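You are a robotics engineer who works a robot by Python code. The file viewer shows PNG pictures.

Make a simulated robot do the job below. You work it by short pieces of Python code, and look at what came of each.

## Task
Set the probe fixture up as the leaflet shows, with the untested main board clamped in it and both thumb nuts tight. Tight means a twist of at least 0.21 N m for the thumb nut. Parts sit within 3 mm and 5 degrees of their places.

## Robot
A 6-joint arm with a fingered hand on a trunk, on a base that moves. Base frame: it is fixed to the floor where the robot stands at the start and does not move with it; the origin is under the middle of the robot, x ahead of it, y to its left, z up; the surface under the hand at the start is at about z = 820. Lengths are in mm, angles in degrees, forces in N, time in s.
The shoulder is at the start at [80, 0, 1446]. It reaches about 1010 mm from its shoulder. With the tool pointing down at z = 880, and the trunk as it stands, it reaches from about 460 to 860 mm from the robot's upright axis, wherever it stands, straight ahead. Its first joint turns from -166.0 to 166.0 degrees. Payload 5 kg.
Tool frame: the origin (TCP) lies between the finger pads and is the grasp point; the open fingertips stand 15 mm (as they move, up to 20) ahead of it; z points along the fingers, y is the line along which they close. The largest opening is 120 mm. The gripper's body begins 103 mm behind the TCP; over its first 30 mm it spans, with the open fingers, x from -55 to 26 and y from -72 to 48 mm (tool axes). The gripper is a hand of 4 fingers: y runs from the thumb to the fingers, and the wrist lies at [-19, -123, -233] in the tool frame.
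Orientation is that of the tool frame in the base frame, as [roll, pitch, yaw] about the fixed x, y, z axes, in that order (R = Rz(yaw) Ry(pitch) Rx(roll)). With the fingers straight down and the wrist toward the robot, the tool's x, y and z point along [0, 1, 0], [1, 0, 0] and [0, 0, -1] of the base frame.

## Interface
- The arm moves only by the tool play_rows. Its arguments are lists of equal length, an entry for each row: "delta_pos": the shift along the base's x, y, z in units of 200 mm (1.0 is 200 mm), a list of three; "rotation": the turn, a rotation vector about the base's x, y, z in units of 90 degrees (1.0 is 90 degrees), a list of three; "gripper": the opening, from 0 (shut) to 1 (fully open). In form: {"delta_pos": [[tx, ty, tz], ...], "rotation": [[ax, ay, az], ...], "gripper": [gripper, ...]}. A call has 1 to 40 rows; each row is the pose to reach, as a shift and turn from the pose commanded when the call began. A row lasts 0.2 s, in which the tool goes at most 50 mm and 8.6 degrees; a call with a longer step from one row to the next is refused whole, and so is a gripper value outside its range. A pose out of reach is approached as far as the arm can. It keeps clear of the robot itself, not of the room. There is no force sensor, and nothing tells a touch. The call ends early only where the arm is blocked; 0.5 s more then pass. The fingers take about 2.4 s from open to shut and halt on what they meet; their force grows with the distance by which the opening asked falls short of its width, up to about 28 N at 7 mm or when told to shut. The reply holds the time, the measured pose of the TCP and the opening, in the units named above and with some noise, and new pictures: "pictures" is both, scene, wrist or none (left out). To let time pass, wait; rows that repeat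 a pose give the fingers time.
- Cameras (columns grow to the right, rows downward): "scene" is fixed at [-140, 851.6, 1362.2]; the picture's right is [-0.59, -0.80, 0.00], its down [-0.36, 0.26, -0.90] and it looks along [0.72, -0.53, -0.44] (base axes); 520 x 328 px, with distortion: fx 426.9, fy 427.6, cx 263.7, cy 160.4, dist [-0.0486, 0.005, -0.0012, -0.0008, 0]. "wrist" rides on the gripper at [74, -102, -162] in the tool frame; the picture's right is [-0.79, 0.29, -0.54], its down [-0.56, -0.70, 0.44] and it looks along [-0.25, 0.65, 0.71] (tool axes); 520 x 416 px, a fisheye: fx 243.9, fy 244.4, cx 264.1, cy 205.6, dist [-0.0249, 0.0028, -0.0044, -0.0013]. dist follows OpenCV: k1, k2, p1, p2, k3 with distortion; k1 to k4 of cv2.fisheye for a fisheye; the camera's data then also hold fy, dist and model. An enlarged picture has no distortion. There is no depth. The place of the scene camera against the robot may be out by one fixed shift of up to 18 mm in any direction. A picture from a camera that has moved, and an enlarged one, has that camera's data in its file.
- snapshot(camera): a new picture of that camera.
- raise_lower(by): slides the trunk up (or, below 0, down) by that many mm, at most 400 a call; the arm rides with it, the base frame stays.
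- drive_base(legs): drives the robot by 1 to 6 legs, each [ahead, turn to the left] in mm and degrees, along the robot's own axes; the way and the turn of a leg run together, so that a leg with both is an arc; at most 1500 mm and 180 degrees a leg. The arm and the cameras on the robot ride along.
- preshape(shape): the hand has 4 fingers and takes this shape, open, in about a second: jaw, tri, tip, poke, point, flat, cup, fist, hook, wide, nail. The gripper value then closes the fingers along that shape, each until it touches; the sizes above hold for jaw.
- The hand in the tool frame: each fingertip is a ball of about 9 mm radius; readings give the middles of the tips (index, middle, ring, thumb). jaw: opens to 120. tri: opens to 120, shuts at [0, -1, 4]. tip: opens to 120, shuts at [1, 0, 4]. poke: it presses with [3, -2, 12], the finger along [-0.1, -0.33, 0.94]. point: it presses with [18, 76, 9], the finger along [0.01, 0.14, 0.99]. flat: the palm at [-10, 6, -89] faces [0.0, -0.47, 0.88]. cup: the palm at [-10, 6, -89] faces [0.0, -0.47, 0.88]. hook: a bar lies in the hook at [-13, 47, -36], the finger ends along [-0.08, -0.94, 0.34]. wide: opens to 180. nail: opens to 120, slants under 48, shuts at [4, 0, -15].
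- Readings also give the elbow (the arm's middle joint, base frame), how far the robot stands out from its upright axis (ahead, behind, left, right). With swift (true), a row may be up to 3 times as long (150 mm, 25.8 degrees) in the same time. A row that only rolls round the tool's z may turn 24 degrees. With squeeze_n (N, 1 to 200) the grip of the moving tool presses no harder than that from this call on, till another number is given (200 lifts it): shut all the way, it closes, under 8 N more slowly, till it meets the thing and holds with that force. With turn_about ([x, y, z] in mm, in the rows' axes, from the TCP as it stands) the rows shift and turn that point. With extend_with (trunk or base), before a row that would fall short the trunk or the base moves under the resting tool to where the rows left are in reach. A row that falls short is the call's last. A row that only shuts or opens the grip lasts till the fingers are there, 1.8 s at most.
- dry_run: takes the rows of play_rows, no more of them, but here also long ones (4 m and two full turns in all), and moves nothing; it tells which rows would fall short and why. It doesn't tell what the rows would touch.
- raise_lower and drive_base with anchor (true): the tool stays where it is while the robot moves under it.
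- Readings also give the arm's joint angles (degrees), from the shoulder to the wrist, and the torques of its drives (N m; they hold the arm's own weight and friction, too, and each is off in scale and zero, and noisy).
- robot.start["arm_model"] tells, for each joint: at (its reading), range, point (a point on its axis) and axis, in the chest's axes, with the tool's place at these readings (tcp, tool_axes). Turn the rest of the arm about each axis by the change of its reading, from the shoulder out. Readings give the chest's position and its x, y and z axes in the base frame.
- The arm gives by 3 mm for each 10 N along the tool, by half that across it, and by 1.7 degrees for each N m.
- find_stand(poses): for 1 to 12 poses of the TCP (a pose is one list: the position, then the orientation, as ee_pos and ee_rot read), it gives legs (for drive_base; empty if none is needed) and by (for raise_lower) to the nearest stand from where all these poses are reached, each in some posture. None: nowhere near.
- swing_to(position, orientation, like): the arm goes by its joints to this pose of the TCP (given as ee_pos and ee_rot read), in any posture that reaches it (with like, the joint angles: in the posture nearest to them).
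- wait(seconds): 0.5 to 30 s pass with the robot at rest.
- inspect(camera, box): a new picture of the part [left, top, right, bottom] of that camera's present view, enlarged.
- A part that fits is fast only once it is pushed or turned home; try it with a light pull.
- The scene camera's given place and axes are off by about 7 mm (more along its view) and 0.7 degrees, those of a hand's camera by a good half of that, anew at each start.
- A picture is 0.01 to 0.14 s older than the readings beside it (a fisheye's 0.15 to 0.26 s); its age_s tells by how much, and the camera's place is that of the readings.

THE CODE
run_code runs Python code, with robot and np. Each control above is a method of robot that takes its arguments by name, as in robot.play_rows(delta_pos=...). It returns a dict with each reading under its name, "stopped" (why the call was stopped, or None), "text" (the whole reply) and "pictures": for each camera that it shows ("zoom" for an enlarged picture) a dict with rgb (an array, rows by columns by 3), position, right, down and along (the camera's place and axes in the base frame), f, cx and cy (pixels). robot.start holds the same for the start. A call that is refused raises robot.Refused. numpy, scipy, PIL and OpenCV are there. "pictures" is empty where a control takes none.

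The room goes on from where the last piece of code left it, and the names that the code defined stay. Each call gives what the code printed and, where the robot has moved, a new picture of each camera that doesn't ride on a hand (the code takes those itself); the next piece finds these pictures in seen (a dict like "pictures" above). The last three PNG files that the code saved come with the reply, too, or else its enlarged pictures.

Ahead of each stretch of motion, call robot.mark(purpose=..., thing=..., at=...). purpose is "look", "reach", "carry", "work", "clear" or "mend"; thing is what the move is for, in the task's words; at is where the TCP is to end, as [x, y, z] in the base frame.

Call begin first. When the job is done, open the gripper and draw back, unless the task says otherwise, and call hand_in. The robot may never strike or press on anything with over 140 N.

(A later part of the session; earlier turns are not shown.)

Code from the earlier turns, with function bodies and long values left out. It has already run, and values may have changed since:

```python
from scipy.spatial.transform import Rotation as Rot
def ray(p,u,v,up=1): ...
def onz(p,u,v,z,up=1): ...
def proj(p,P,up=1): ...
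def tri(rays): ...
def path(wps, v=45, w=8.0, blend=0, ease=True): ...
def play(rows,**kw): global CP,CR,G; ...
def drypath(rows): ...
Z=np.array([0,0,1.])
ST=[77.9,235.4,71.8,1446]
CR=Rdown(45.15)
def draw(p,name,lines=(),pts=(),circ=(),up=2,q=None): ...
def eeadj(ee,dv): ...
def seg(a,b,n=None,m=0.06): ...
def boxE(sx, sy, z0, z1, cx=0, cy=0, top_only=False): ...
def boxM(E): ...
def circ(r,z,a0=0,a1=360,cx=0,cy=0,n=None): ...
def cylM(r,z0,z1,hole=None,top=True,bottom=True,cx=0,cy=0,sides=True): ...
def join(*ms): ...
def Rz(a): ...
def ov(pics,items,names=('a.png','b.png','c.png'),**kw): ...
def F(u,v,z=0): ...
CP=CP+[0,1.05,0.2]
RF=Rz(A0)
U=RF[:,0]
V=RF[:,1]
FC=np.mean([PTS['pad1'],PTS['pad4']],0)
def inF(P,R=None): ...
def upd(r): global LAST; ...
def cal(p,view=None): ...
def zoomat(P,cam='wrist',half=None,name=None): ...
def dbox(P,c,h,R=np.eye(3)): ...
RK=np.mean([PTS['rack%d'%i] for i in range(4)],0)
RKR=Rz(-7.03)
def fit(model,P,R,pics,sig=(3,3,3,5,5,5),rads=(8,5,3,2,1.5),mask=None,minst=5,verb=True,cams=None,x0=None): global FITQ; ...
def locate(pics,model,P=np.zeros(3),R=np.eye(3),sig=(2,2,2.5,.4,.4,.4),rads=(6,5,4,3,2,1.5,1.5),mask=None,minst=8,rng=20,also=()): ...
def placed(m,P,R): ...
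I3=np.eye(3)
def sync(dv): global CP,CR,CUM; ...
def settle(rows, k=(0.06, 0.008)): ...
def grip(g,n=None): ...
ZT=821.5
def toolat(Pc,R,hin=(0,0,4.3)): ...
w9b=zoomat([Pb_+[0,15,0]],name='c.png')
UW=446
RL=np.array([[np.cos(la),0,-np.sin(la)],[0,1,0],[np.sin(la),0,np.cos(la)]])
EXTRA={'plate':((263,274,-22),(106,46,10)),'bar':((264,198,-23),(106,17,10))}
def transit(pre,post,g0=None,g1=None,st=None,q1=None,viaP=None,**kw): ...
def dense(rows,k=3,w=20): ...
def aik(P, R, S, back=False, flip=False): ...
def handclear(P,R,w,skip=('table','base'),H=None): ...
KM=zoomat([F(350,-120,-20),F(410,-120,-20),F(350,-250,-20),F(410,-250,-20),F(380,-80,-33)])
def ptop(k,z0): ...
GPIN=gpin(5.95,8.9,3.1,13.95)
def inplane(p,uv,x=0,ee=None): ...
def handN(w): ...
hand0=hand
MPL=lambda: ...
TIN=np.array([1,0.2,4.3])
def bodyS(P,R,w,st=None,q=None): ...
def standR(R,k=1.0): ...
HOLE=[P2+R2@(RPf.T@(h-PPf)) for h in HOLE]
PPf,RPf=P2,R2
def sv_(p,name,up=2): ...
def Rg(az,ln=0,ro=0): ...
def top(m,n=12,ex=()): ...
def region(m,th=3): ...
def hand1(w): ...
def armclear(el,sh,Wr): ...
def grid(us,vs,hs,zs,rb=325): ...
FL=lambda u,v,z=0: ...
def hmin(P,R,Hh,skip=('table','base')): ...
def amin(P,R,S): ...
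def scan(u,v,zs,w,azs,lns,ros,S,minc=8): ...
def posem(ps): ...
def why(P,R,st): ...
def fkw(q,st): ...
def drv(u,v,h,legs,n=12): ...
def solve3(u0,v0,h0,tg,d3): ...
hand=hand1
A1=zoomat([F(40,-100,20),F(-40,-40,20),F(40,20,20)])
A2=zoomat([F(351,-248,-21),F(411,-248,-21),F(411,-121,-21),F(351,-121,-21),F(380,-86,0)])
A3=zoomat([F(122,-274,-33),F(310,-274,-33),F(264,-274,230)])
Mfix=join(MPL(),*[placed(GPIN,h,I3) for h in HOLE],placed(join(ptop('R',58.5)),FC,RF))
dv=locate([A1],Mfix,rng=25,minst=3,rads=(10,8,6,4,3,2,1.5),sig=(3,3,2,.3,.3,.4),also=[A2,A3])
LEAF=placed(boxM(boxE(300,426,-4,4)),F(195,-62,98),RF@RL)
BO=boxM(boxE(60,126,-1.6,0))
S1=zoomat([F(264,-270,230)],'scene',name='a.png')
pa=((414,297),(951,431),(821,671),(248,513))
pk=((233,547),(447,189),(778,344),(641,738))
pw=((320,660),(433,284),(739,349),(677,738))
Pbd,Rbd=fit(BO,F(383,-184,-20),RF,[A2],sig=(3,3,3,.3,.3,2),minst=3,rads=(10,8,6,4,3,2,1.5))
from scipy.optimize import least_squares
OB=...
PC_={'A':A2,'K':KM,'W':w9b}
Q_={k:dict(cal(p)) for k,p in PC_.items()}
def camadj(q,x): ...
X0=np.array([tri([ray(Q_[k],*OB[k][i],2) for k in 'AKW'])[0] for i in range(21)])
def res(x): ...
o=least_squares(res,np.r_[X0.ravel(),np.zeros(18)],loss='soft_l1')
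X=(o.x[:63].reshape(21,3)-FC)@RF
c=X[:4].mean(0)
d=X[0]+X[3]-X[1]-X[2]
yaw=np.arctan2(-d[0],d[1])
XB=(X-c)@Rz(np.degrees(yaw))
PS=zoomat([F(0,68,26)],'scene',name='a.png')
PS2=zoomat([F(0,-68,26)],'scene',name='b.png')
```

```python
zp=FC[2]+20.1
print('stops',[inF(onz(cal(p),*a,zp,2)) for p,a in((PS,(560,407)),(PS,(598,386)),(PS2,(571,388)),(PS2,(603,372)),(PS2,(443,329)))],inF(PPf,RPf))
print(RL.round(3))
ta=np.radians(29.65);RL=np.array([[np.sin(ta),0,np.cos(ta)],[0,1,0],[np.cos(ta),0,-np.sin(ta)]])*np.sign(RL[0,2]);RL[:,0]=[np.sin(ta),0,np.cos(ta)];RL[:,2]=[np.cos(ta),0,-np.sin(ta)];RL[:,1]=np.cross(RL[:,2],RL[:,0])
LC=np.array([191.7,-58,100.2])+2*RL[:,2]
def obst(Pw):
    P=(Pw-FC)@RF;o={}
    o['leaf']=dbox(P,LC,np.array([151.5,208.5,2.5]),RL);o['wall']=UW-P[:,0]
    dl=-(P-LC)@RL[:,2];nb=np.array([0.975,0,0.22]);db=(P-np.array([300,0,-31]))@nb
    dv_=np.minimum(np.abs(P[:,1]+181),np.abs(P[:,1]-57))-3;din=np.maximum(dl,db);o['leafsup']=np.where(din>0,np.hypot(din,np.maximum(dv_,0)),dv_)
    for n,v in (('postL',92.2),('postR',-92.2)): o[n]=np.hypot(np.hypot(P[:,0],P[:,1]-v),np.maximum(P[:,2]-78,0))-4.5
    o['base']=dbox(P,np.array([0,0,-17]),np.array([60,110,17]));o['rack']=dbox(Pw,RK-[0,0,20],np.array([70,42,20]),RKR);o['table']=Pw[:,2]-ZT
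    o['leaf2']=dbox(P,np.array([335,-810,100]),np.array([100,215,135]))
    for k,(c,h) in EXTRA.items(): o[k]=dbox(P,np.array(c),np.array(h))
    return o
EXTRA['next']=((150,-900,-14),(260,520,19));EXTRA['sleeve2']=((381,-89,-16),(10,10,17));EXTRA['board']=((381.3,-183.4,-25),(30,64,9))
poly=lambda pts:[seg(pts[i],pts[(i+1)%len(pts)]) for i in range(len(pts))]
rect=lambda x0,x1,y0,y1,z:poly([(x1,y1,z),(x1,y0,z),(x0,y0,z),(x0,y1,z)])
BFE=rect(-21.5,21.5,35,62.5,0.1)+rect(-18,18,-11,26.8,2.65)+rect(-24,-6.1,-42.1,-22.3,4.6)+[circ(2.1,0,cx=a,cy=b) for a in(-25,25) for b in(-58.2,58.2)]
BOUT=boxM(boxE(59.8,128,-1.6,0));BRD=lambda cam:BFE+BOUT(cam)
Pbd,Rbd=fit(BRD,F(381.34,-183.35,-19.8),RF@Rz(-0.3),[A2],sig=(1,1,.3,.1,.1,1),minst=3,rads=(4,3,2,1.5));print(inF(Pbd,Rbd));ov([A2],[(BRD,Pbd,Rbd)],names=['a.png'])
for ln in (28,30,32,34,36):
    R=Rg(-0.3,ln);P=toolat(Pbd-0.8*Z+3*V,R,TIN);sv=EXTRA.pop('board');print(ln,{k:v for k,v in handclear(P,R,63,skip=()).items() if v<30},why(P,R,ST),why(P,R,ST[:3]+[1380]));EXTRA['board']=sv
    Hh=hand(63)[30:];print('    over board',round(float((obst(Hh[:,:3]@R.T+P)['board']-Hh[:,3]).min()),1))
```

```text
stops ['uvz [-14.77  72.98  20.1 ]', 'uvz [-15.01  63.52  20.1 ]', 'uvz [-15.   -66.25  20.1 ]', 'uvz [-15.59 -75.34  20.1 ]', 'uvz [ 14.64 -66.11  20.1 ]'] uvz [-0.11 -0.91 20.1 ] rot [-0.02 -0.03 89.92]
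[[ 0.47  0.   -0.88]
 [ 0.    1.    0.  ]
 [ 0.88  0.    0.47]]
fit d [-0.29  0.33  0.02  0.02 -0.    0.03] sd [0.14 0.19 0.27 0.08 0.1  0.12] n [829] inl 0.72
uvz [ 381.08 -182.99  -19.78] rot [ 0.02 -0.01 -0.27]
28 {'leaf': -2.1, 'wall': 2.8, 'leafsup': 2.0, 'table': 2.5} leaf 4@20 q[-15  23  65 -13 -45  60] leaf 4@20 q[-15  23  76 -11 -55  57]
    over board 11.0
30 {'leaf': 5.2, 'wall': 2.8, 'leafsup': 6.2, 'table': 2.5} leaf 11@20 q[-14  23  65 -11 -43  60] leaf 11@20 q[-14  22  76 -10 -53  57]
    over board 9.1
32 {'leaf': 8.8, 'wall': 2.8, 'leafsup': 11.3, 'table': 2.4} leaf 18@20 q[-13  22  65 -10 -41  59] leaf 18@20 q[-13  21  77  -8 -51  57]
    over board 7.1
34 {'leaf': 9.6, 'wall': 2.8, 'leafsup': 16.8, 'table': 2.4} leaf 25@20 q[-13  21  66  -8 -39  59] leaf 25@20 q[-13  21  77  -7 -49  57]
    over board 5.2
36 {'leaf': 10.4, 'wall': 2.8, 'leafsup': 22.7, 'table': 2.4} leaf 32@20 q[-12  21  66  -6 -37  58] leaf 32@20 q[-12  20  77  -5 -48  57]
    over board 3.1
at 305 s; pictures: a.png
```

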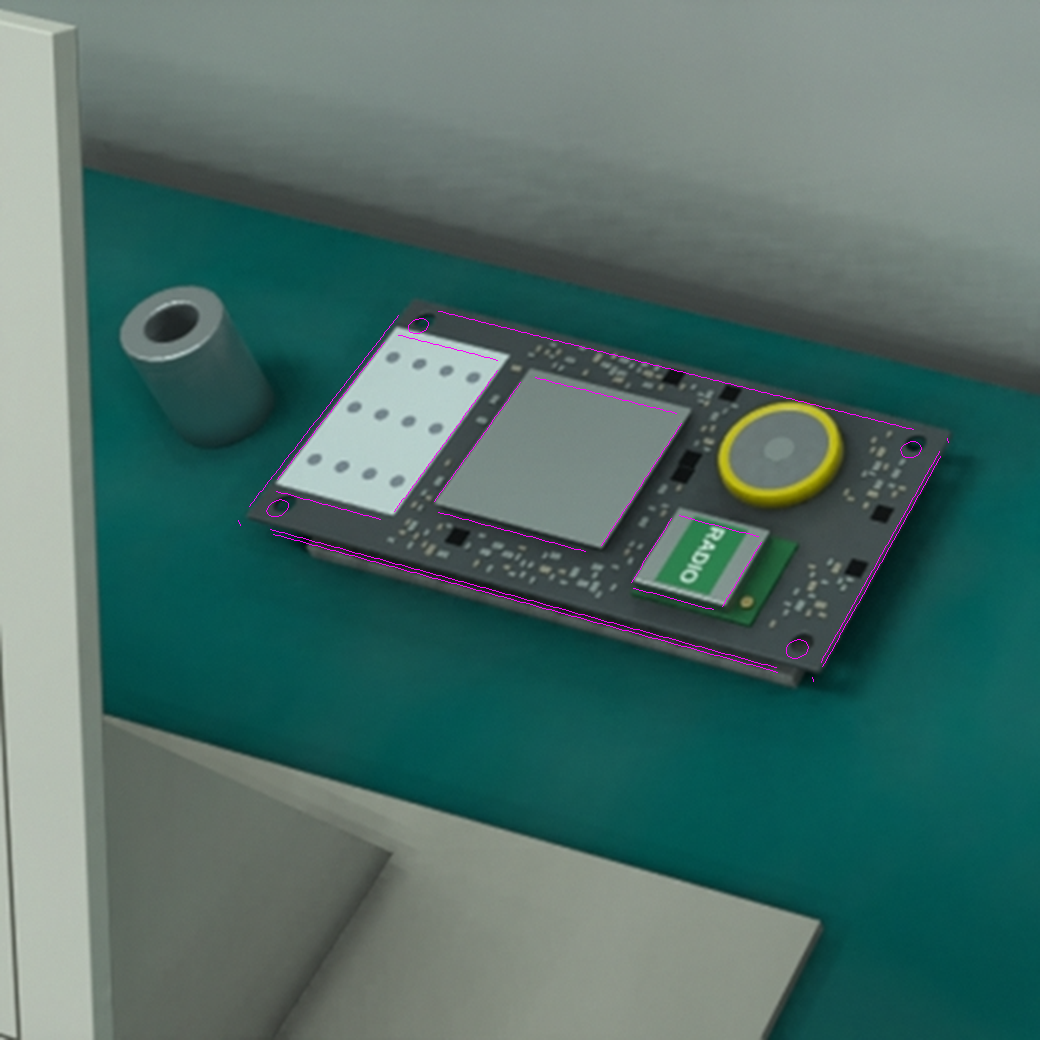

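```python
Pbd,Rbd=fit(BRD,F(382.3,-183.8,-19.8),RF@Rz(-0.3),[A2],sig=(1.5,1.5,.2,.1,.1,1),minst=3,rads=(6,4,3,2,1.5));print(inF(Pbd,Rbd))
Pbd=F(381.8,-183.6,-19.75)
robot.mark(purpose='reach',thing='main board',at=[float(x) for x in Pbd])
r=robot.preshape(shape='tip');upd(r);G=1.0
Rb=Rg(-0.3,33);Pb=toolat(Pbd-0.8*Z+2.5*V,Rb,TIN);E1=Pb-90*V+22*Z-10*U;WB=63/120
rows=settle(transit([],[(E1-25*V+35*Z-12*U,Rb,WB,35),(E1,Rb,WB,20)],g0=1.0,g1=WB,w=63,margin=30));t=drypath(rows);print(len(rows),t)
def clr(rows,w=10,held=None,st=None,lim=30):
    out={}
    for i,(P,R,g) in enumerate(dense(rows,k=2,w=w)):
        S_=bodyS(P,R,g*120,st)
        for nm,Sx in (('',S_),)+((('H:',np.c_[held[:,:3]@R.T+P,held[:,3]]),) if held is not None else ()):
            for k,d in obst(Sx[:,:3]).items():
                m=d-Sx[:,3];j=int(m.argmin())
                if m[j]<out.get(nm+k,(1e9,))[0]: out[nm+k]=(round(float(m[j]),1),i//2,j)
    print({k:v for k,v in out.items() if v[0]<lim});return out
b=clr(rows)
if 'every' in t and min(v[0] for v in b.values())>8:
    play(rows)
    def lookB(show_=True):
        global B1,B2,dv
        B1=zoomat([Pbd+Rbd@[a,b,0] for a in(-30,30) for b in(0,64)]);B2=zoomat([Pbd+Rbd@[a,b,0] for a in(-30,30) for b in(0,-64)])
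        dv=locate([B1,B2],placed(BRD,Pbd,Rbd),rng=30,minst=3,rads=(12,8,6,4,3,2,1.5,1.5),sig=(3,3,3,.4,.4,.5))
        if show_: ov([B1,B2],[(BRD,Pbd,Rbd)])
    lookB();w=robot.snapshot(camera='wrist')['pictures']['wrist'];draw(w,'c.png')
```

```text
fit d [ 0.56  0.8   0.06  0.02 -0.05  0.06] sd [0.11 0.14 0.19 0.08 0.09 0.09] n [1168] inl 0.83
uvz [ 382.94 -183.06  -19.74] rot [ 0.02 -0.05 -0.24]
plan cost 60.3 lim 0.0 len 236.0 {'wall': 29.4}
14 every row is in reach
{'leaf': (20.2, 13, 85), 'wall': (12.1, 13, 9), 'table': (24.4, 13, 15), 'board': (20.8, 13, 0)}
t 311.1 stop None pos [809.5, 26.5, 858.8] err [-3.5  -3.04 -0.5 ] rerr [ 0.28  0.2  -0.03] w 63.7
  q [-5.7, 10.4, 0.0, 85.4, 0.2, -47.8, 47.4] tq [-1.94, 19.1, 0.73, 12.19, 0.01, 1.52, 0.14] chest [296.1, -475.0, 1439.4] tips [[0.5, 39.9, 4.8], [-10.3, -3.4, -54.4], [-33.1, -7.3, -65.1], [0.2, -41.6, 4.2]]
tool true-cmd [-2.05 -0.74  0.02  0.09  0.29  0.06] sd [0.14 0.09 0.34 0.1  0.1  0.05] n [880, 856] inl 0.92
at 311 s; pictures: scene, a.png, b.png, c.png
```

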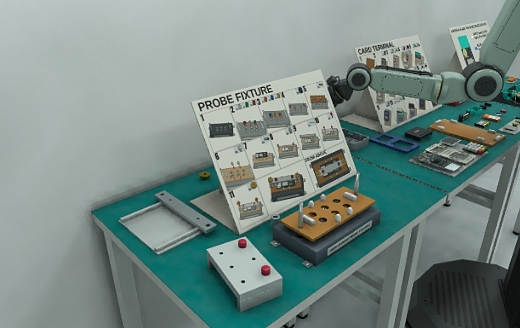

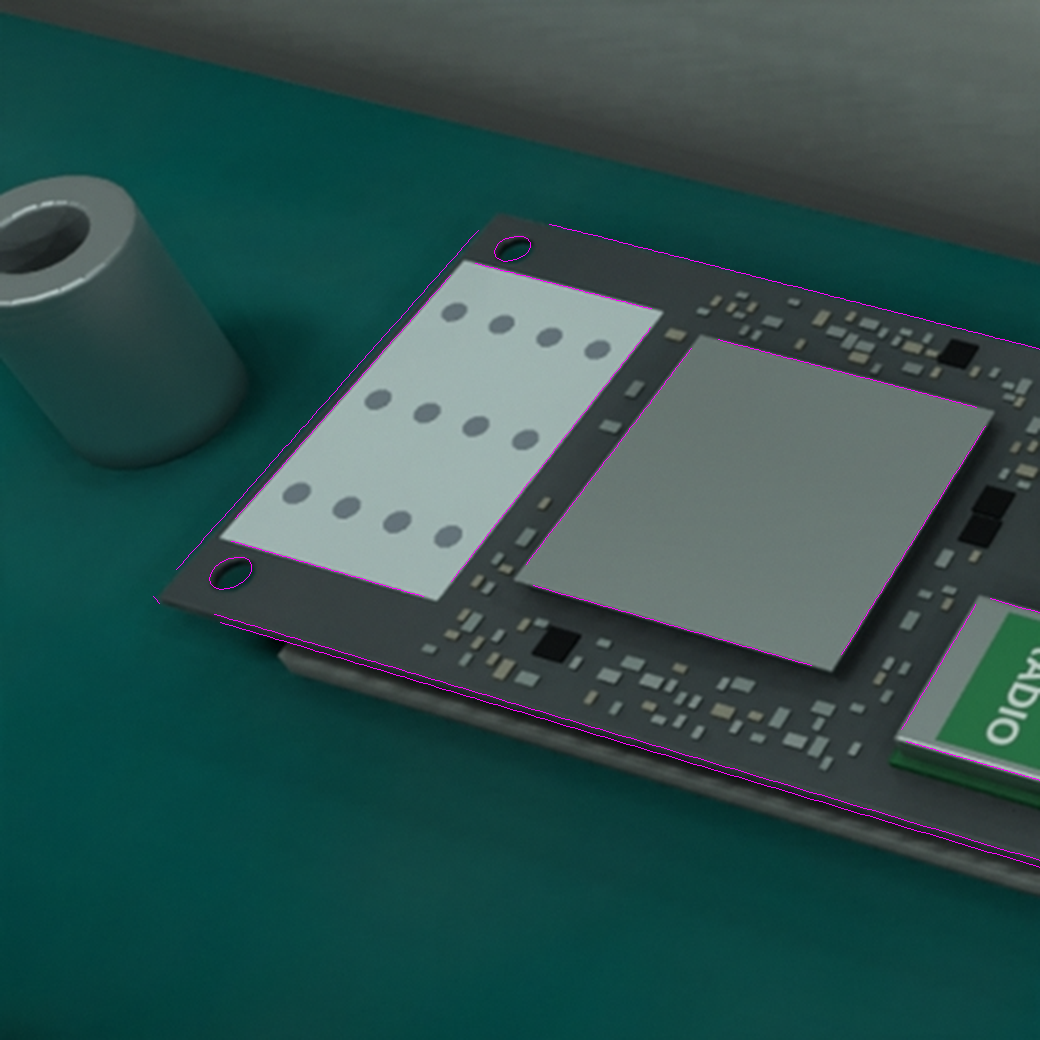

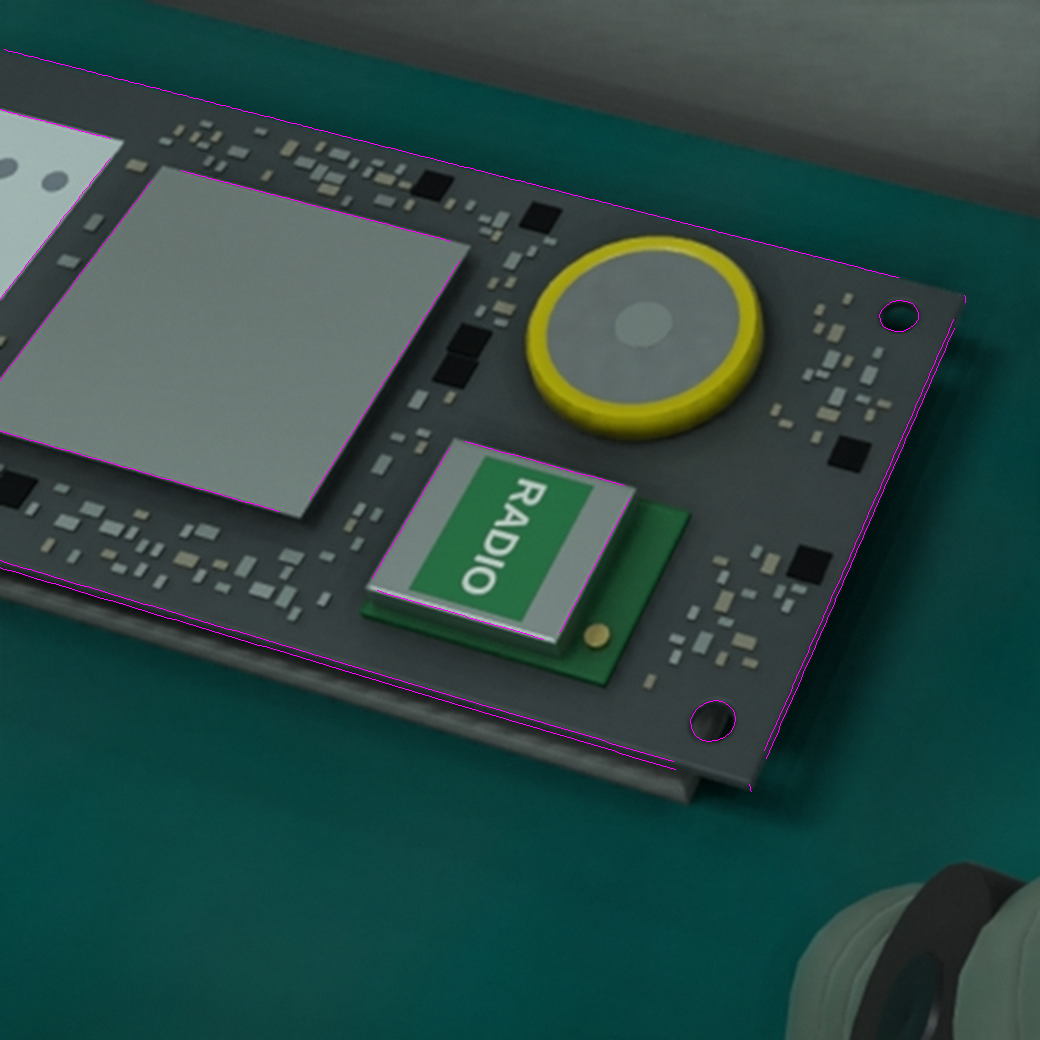

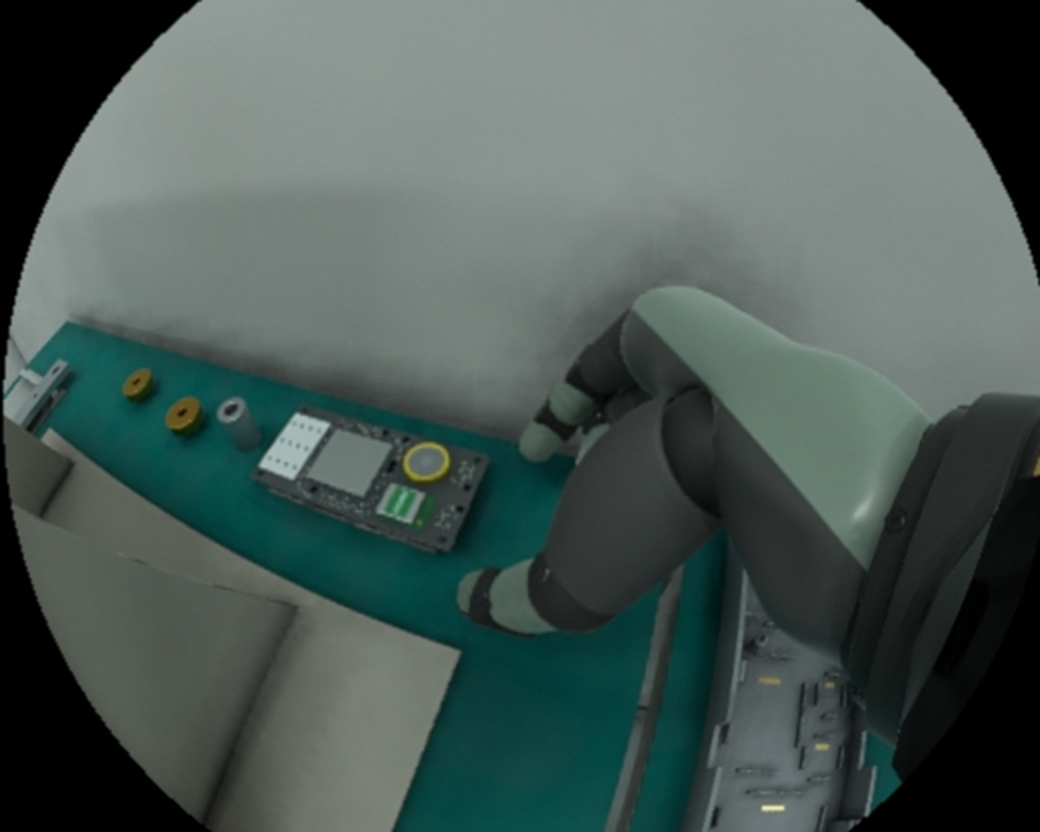

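```python
sync(dv);Ti=np.array([0.6,-0.3,4.4]);p=zoomat([CP+CR@[4,48,-25]]);q=cal(p)
a=40.3
draw(p,'a.png',circ=[(CP+CR@np.array(c),r) for c,r in (((0.5,a,4.5),9),((4,a+8.5,-15),11),((7,50.4,-45),12))],pts=[CP+CR@np.array(c) for c in ((0.5,a,4.5),(4,a+8.5,-15),(7,50.4,-45))])
p=zoomat([CP+CR@[0,-48,-15]]);draw(p,'b.png',circ=[(CP+CR@np.array(c),r) for c,r in (((0.2,-a-0.8,4.3),9),)])
ps=zoomat([CP+CR@[60,-110,-180]],'scene',name='c.png')
```

```text
at 311 s; pictures: a.png, b.png, c.png
```

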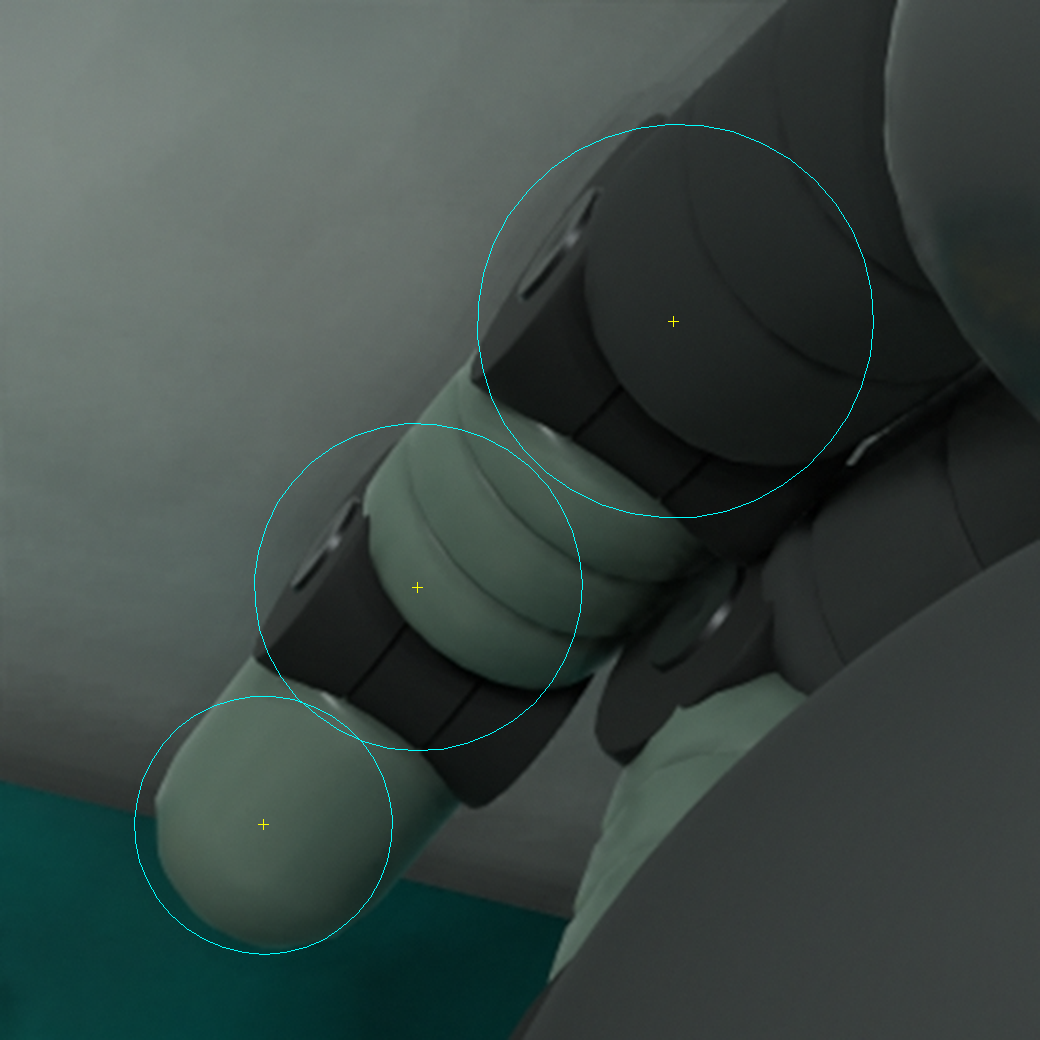

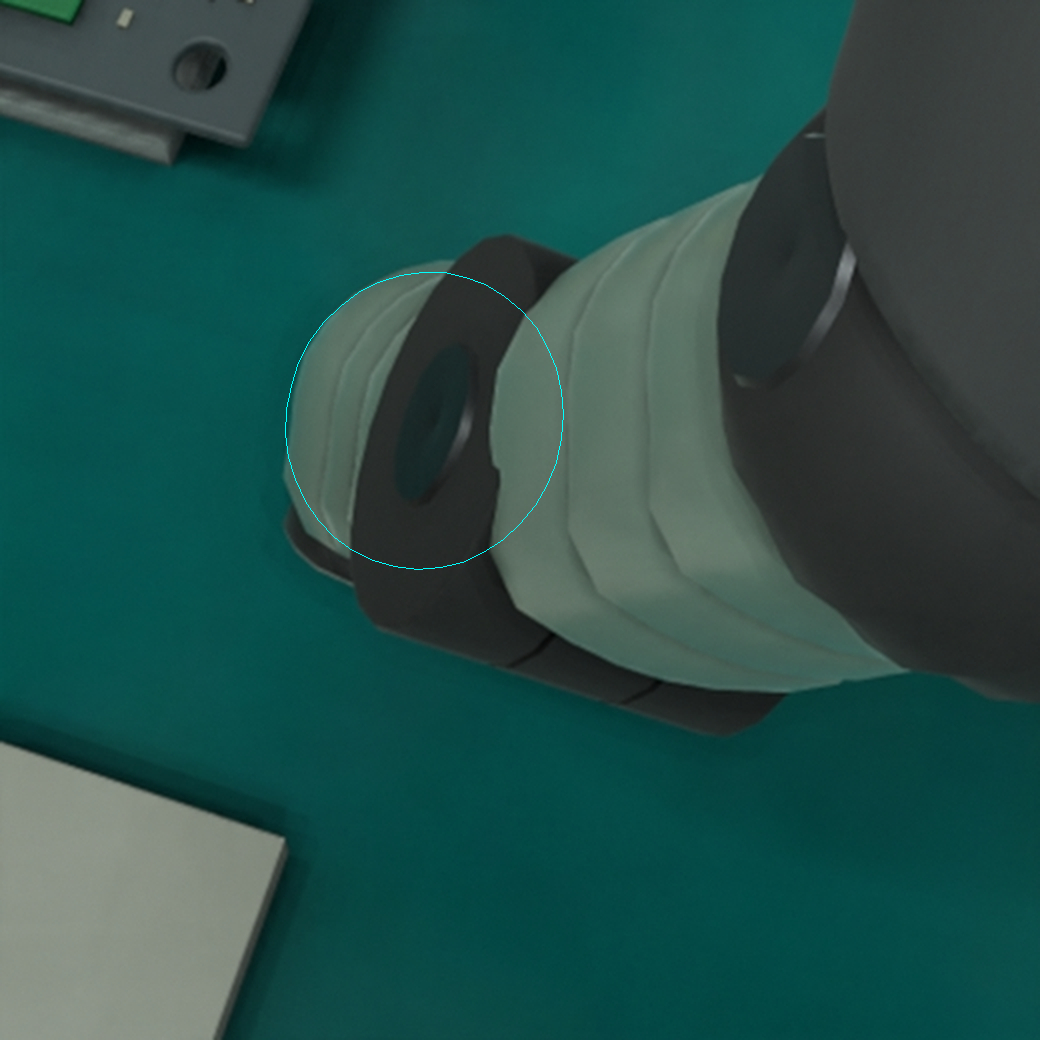

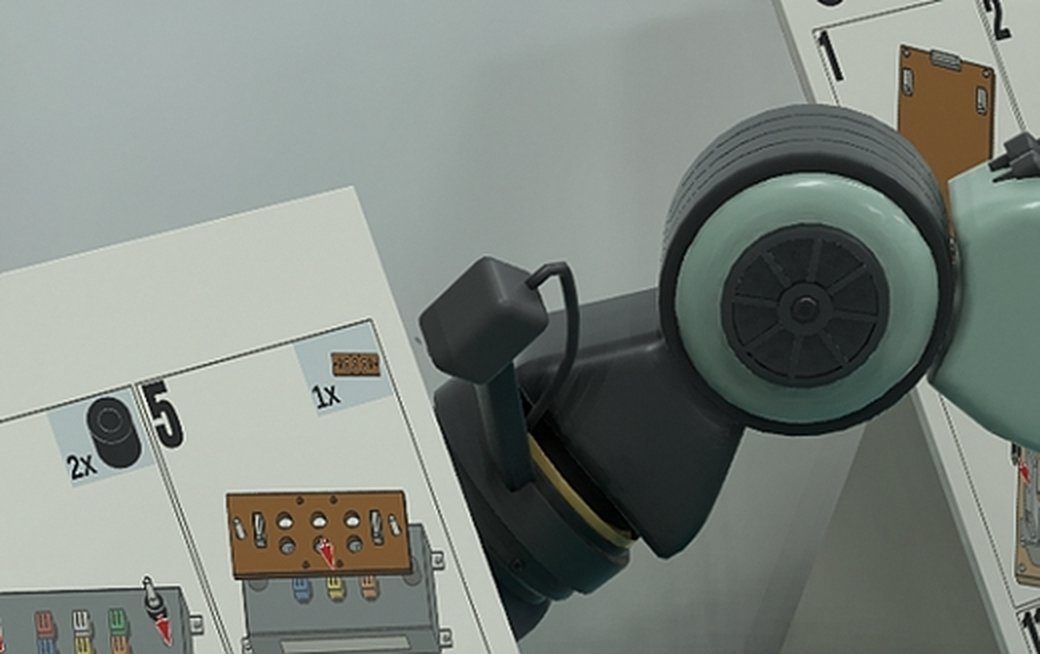

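```python
p=zoomat([CP+CR@[4,48,-25]])
for uv,xs in (((561,244),(14,16,18)),((327,543),(10,12,14)),((885,428),(-4,-6,-8))):
    print(uv,[inplane(p,uv,x).tolist() for x in xs])
def j6axis(P,R,st=None):
    Q,ok,el,sh,Wr=aik(P,R,[st or ST]);q=Q[0];a=np.radians(st[2] if st else ST[2])-np.radians(q[0])
    Ra=Rot.from_euler('ZY',[a,-np.radians(q[1]+q[3])]).as_matrix();f=-Ra[:,2];z7=R@np.array([0,.6,.8]);ax=np.cross(f,z7);return Wr,ax/np.linalg.norm(ax),f
Wr,ax,f=j6axis(CP,CR);print(RF.T@ax,RF.T@f)
o,d=ray(cal(ps),806,307,2);A=np.c_[ax,-d];t=np.linalg.lstsq(A,o-Wr,rcond=None)[0];print('half width',t[0],'miss',np.linalg.norm(Wr+t[0]*ax-o-t[1]*d))
e1=np.cross(ax,Z);e1/=np.linalg.norm(e1);e2=np.cross(ax,e1);tt=np.linspace(0,2*np.pi,60);ring=lambda h,r:Wr+h*ax+r*(np.outer(np.cos(tt),e1)+np.outer(np.sin(tt),e2))
sg=np.sign(t[0]);draw(ps,'a.png',lines=[ring(sg*36,36),ring(-sg*36,36),ring(t[0],20),np.array([Wr,Wr-f*150])],circ=[(CP+CR@np.array([78,-110,-172]),17),(CP+CR@np.array([72,-118,-190]),8)],pts=[Wr])
```

```text
(561, 244) [[14.0, 54.8, -40.9], [16.0, 49.3, -45.4], [18.0, 43.8, -49.8]]
(327, 543) [[10.0, 50.3, -11.8], [12.0, 45.4, -16.9], [14.0, 40.4, -21.9]]
(885, 428) [[-4.0, 44.0, -53.4], [-6.0, 48.0, -50.4], [-8.0, 51.9, -47.3]]
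[-0.58  0.81  0.01] [0.81 0.58 0.1 ]
half width 41.007184681203555 miss 0.6392293366070105
at 311 s; pictures: a.png
```

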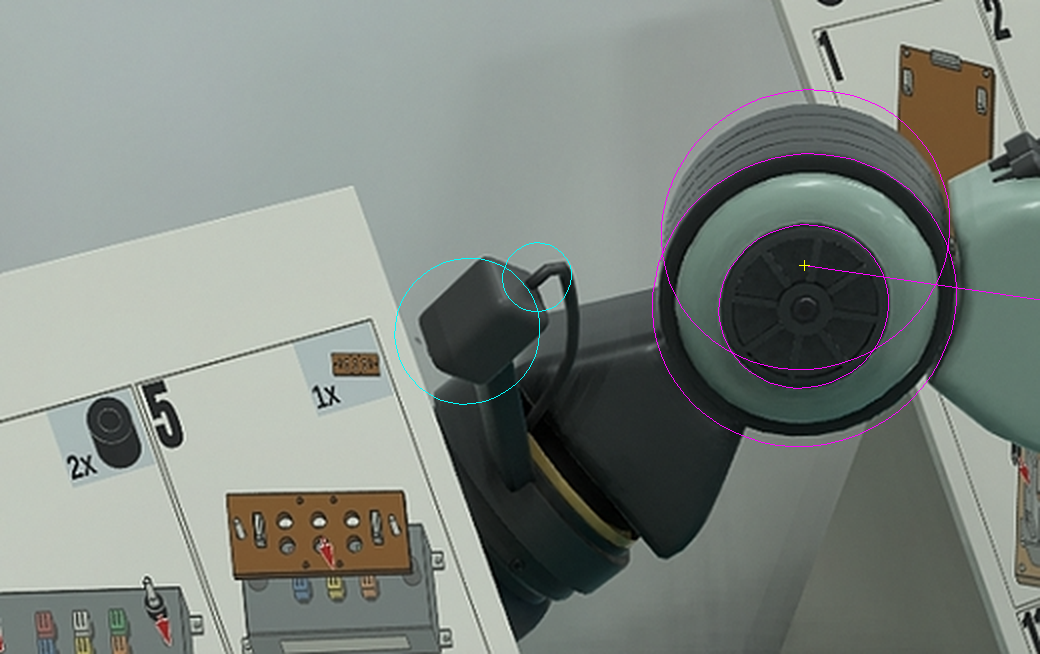

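```python
def hand1(w):
    H=hand0(w).copy();H[-5:]=[[78,-112,-175,17],[78,-112,-175,17],[78,-112,-175,17],[72,-118,-190,8],[50,-112,-195,8]];return H
hand=hand1;Pb=toolat(Pbd-0.9*Z+2.5*V-0.5*U,Rb,Ti);svb=EXTRA.pop('board')
rows=settle(path([(Pb-68*V+10*Z-2*U,Rb,WB,14),(Pb-12*V+6*Z-0.4*U,Rb,WB,14),(Pb-1*V+3.5*Z-0.2*U,Rb,WB,6)],blend=0.5));t=drypath(rows+[(Pb,Rb,0)]);print(len(rows),t);b=clr(rows+[(Pb,Rb,WB)])
if 'every' in t and b['leaf'][0]>2.5:
    play(rows);lookB();Pe,Re=eeadj((CP,CR),dv);print('board mid-plane centre in tool',Re.T@(Pbd-0.8*Z-Pe),'to go',RF.T@(Pb-Pe),'roll',np.degrees(Re[2,1]).round(2))
    w=robot.snapshot(camera='wrist')['pictures']['wrist'];draw(w,'c.png')
```

```text
11 every row is in reach
{'leaf': (4.6, 4, 88), 'wall': (2.1, 11, 9), 'leafsup': (15.9, 11, 85), 'table': (2.7, 11, 15)}
t 313.4 stop None pos [813.8, 117.9, 839.9] err [ 0.14 -1.45 -1.11] rerr [ 0.02 -0.17  0.05] w 63.7
  q [-13.1, 21.0, 0.0, 67.2, -8.7, -40.7, 58.7] tq [-1.8, 23.22, 0.87, 11.92, -0.1, 1.41, 0.1] chest [296.2, -474.8, 1439.4] tips [[0.5, 39.9, 4.8], [-10.3, -3.4, -54.4], [-33.1, -7.3, -65.1], [0.2, -41.6, 4.2]]
tool true-cmd [ 0.63 -0.34  0.06 -0.18 -0.28  0.09] sd [0.12 0.06 0.25 0.17 0.12 0.1 ] n [706, 207] inl 0.94
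board mid-plane centre in tool [-2.17 -0.21  6.71] to go [-0.39  1.41 -3.56] roll 0.26
at 313 s; pictures: scene, a.png, b.png, c.png
```

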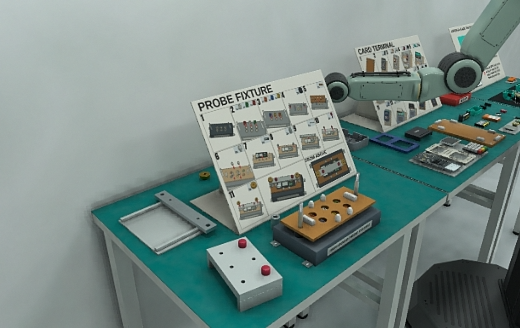

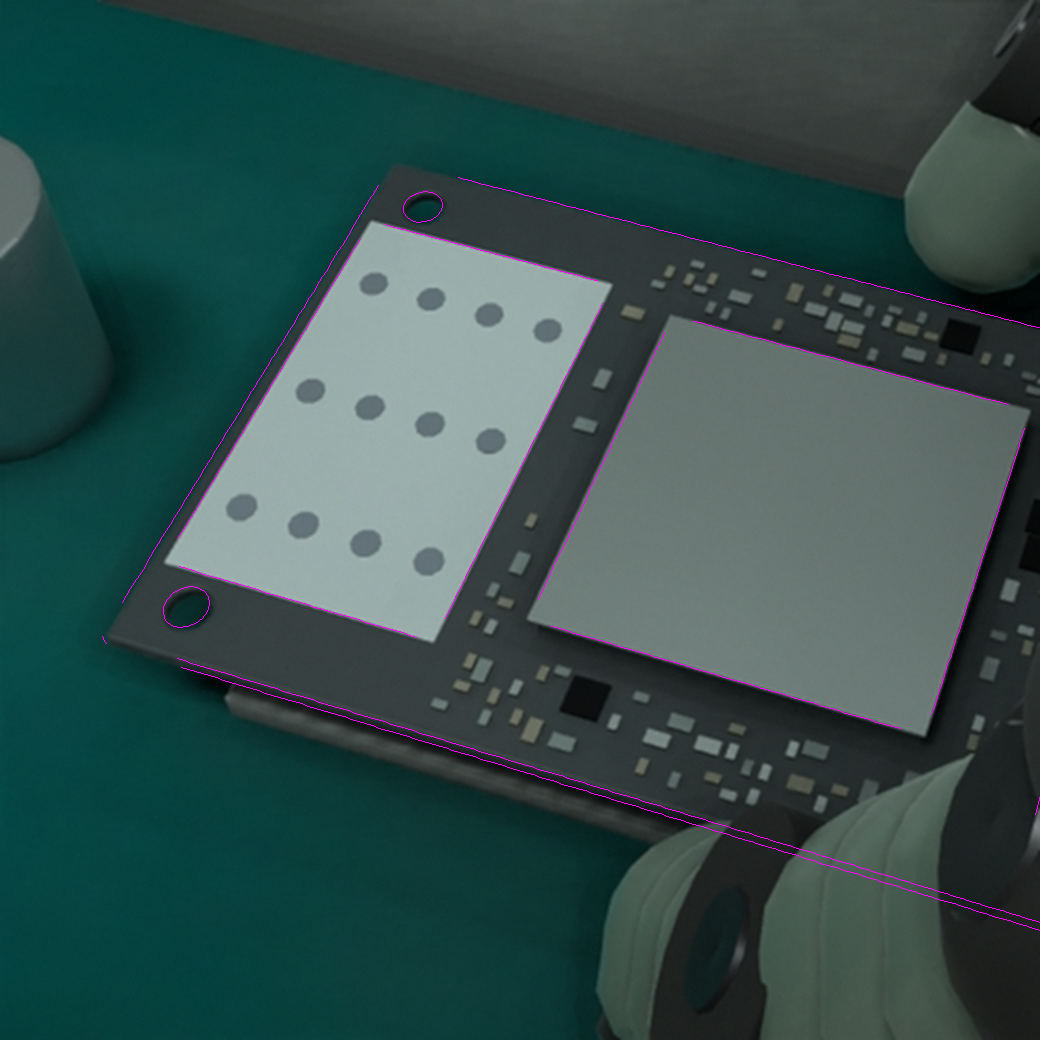

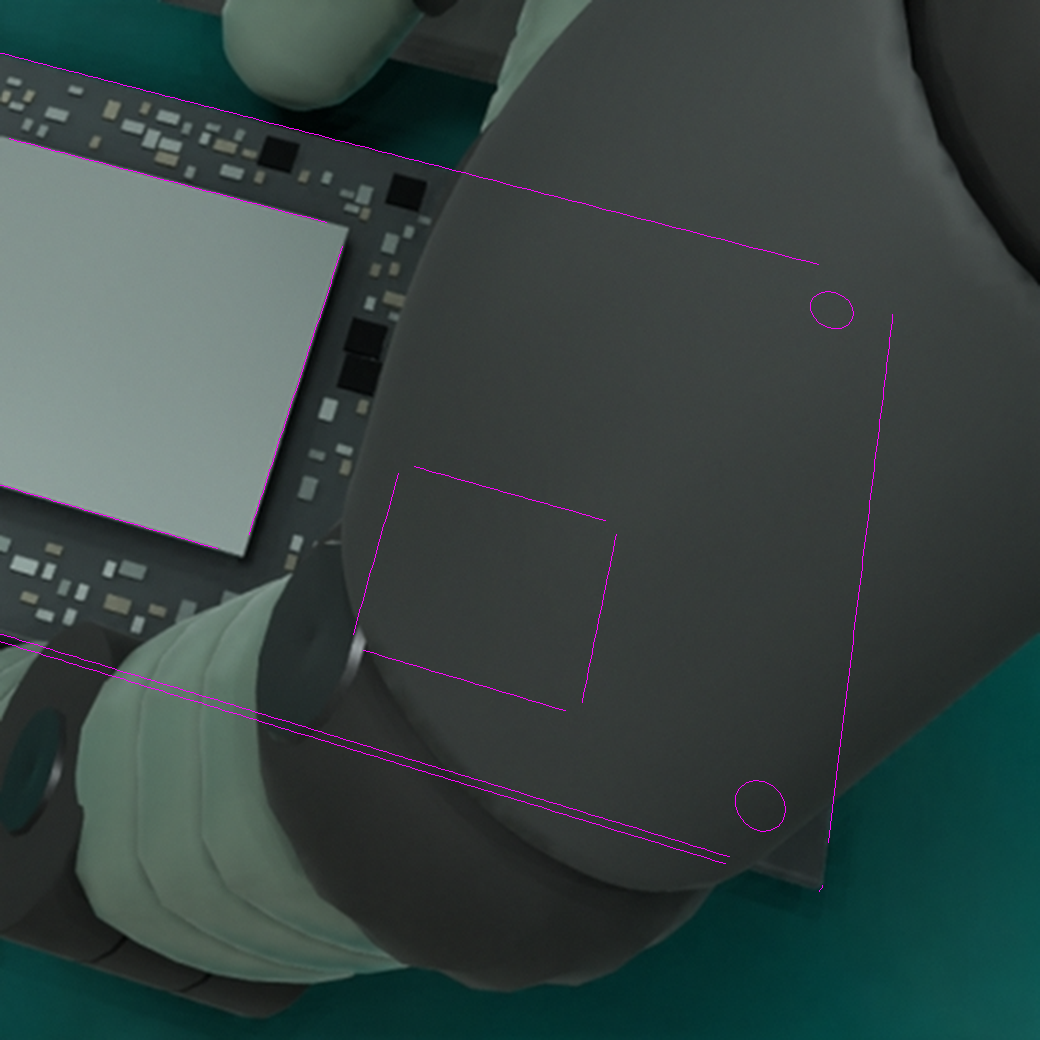

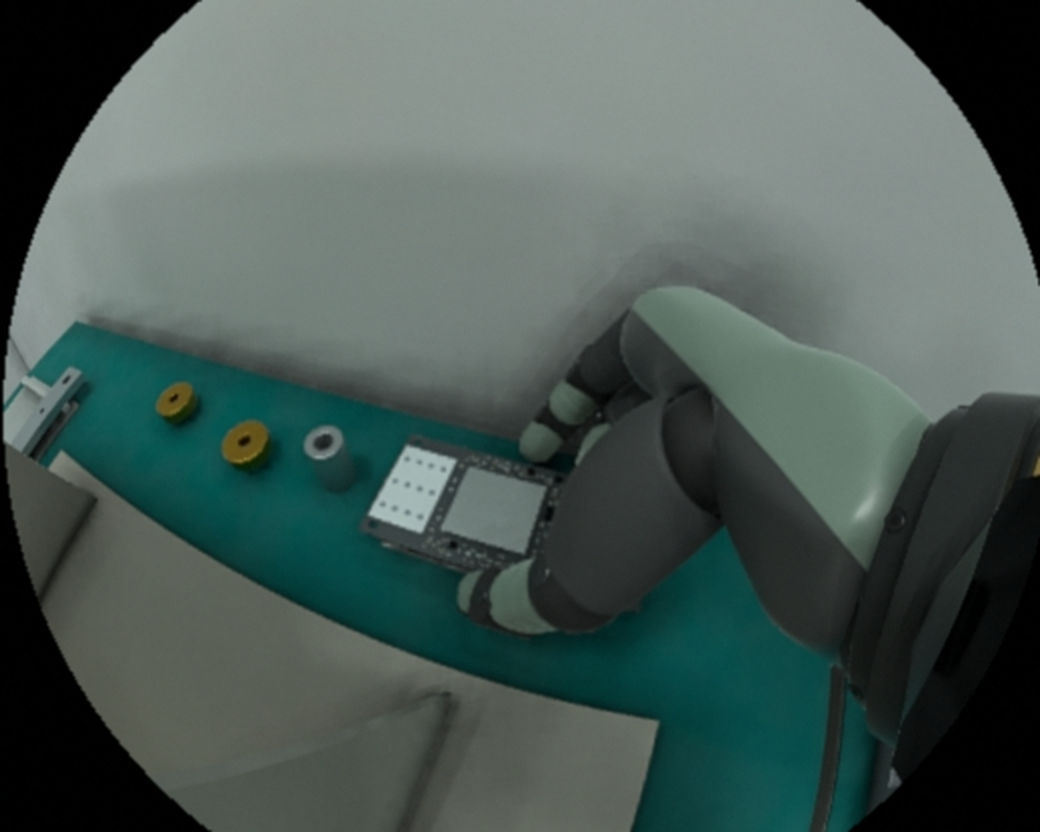

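```python
ZS2=zoomat([F(381,-89,-16)]);ZN2=zoomat([F(374,-27,-26)]);ZN1=zoomat([F(383.5,54,-26)])
for p in (ZS2,ZN2,ZN1): p['dv']=dv
sync(dv);Pq=Pb-0.15*Z+0.2*U
play(settle([(Pq+1*Z,Rb,WB),(Pq,Rb,WB)]));lookB(False);Pe,Re=eeadj((CP,CR),dv);print('to go',RF.T@(Pq-Pe),'roll',np.degrees(Re[2,1]).round(2))
if abs((Pq-Pe)[2])<0.7:
    sync(dv);grip(0,10);lookB()
    print('board rel tool after closing: board shifted by',RF.T@(-dv[:3]),-dv[3:])
```

```text
t 314.3 stop None pos [814.0, 120.4, 837.0] err [ 0.04  0.02 -0.36] rerr [ 0.28  0.19 -0.53] w 63.7
  q [-13.3, 21.2, 0.0, 66.2, -9.0, -40.1, 59.8] tq [-1.68, 23.49, 0.76, 11.8, -0.15, 1.44, 0.07] chest [296.2, -474.9, 1439.4] tips [[0.5, 39.9, 4.8], [-10.3, -3.4, -54.4], [-33.1, -7.3, -65.1], [0.2, -41.6, 4.2]]
tool true-cmd [ 0.24  0.52  0.11  0.1   0.11 -0.46] sd [0.12 0.06 0.23 0.16 0.12 0.1 ] n [706, 211] inl 0.93
to go [-0.29 -0.49 -0.11] roll -0.1
t 315.2 stop None pos [814.0, 120.4, 836.8] err [-0.2  -0.5  -0.66] rerr [ 0.18  0.09 -0.07] w 54.8
  q [-13.3, 21.2, 0.0, 66.2, -9.0, -40.1, 59.8] tq [-1.62, 24.28, 0.88, 11.68, -0.22, 1.54, 0.11] chest [296.3, -474.8, 1439.4] tips [[0.3, 35.5, 4.7], [-11.7, -4.0, -59.5], [-32.6, -8.2, -67.5], [-0.3, -39.4, 4.0]]
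tool true-cmd [ 0.19 -0.29 -0.52  0.02  0.11 -0.06] sd [0.12 0.06 0.24 0.17 0.12 0.1 ] n [700, 195] inl 0.93
board rel tool after closing: board shifted by [-0.16  0.31  0.52] [-0.02 -0.11  0.06]
at 315 s; pictures: scene, a.png, b.png
```

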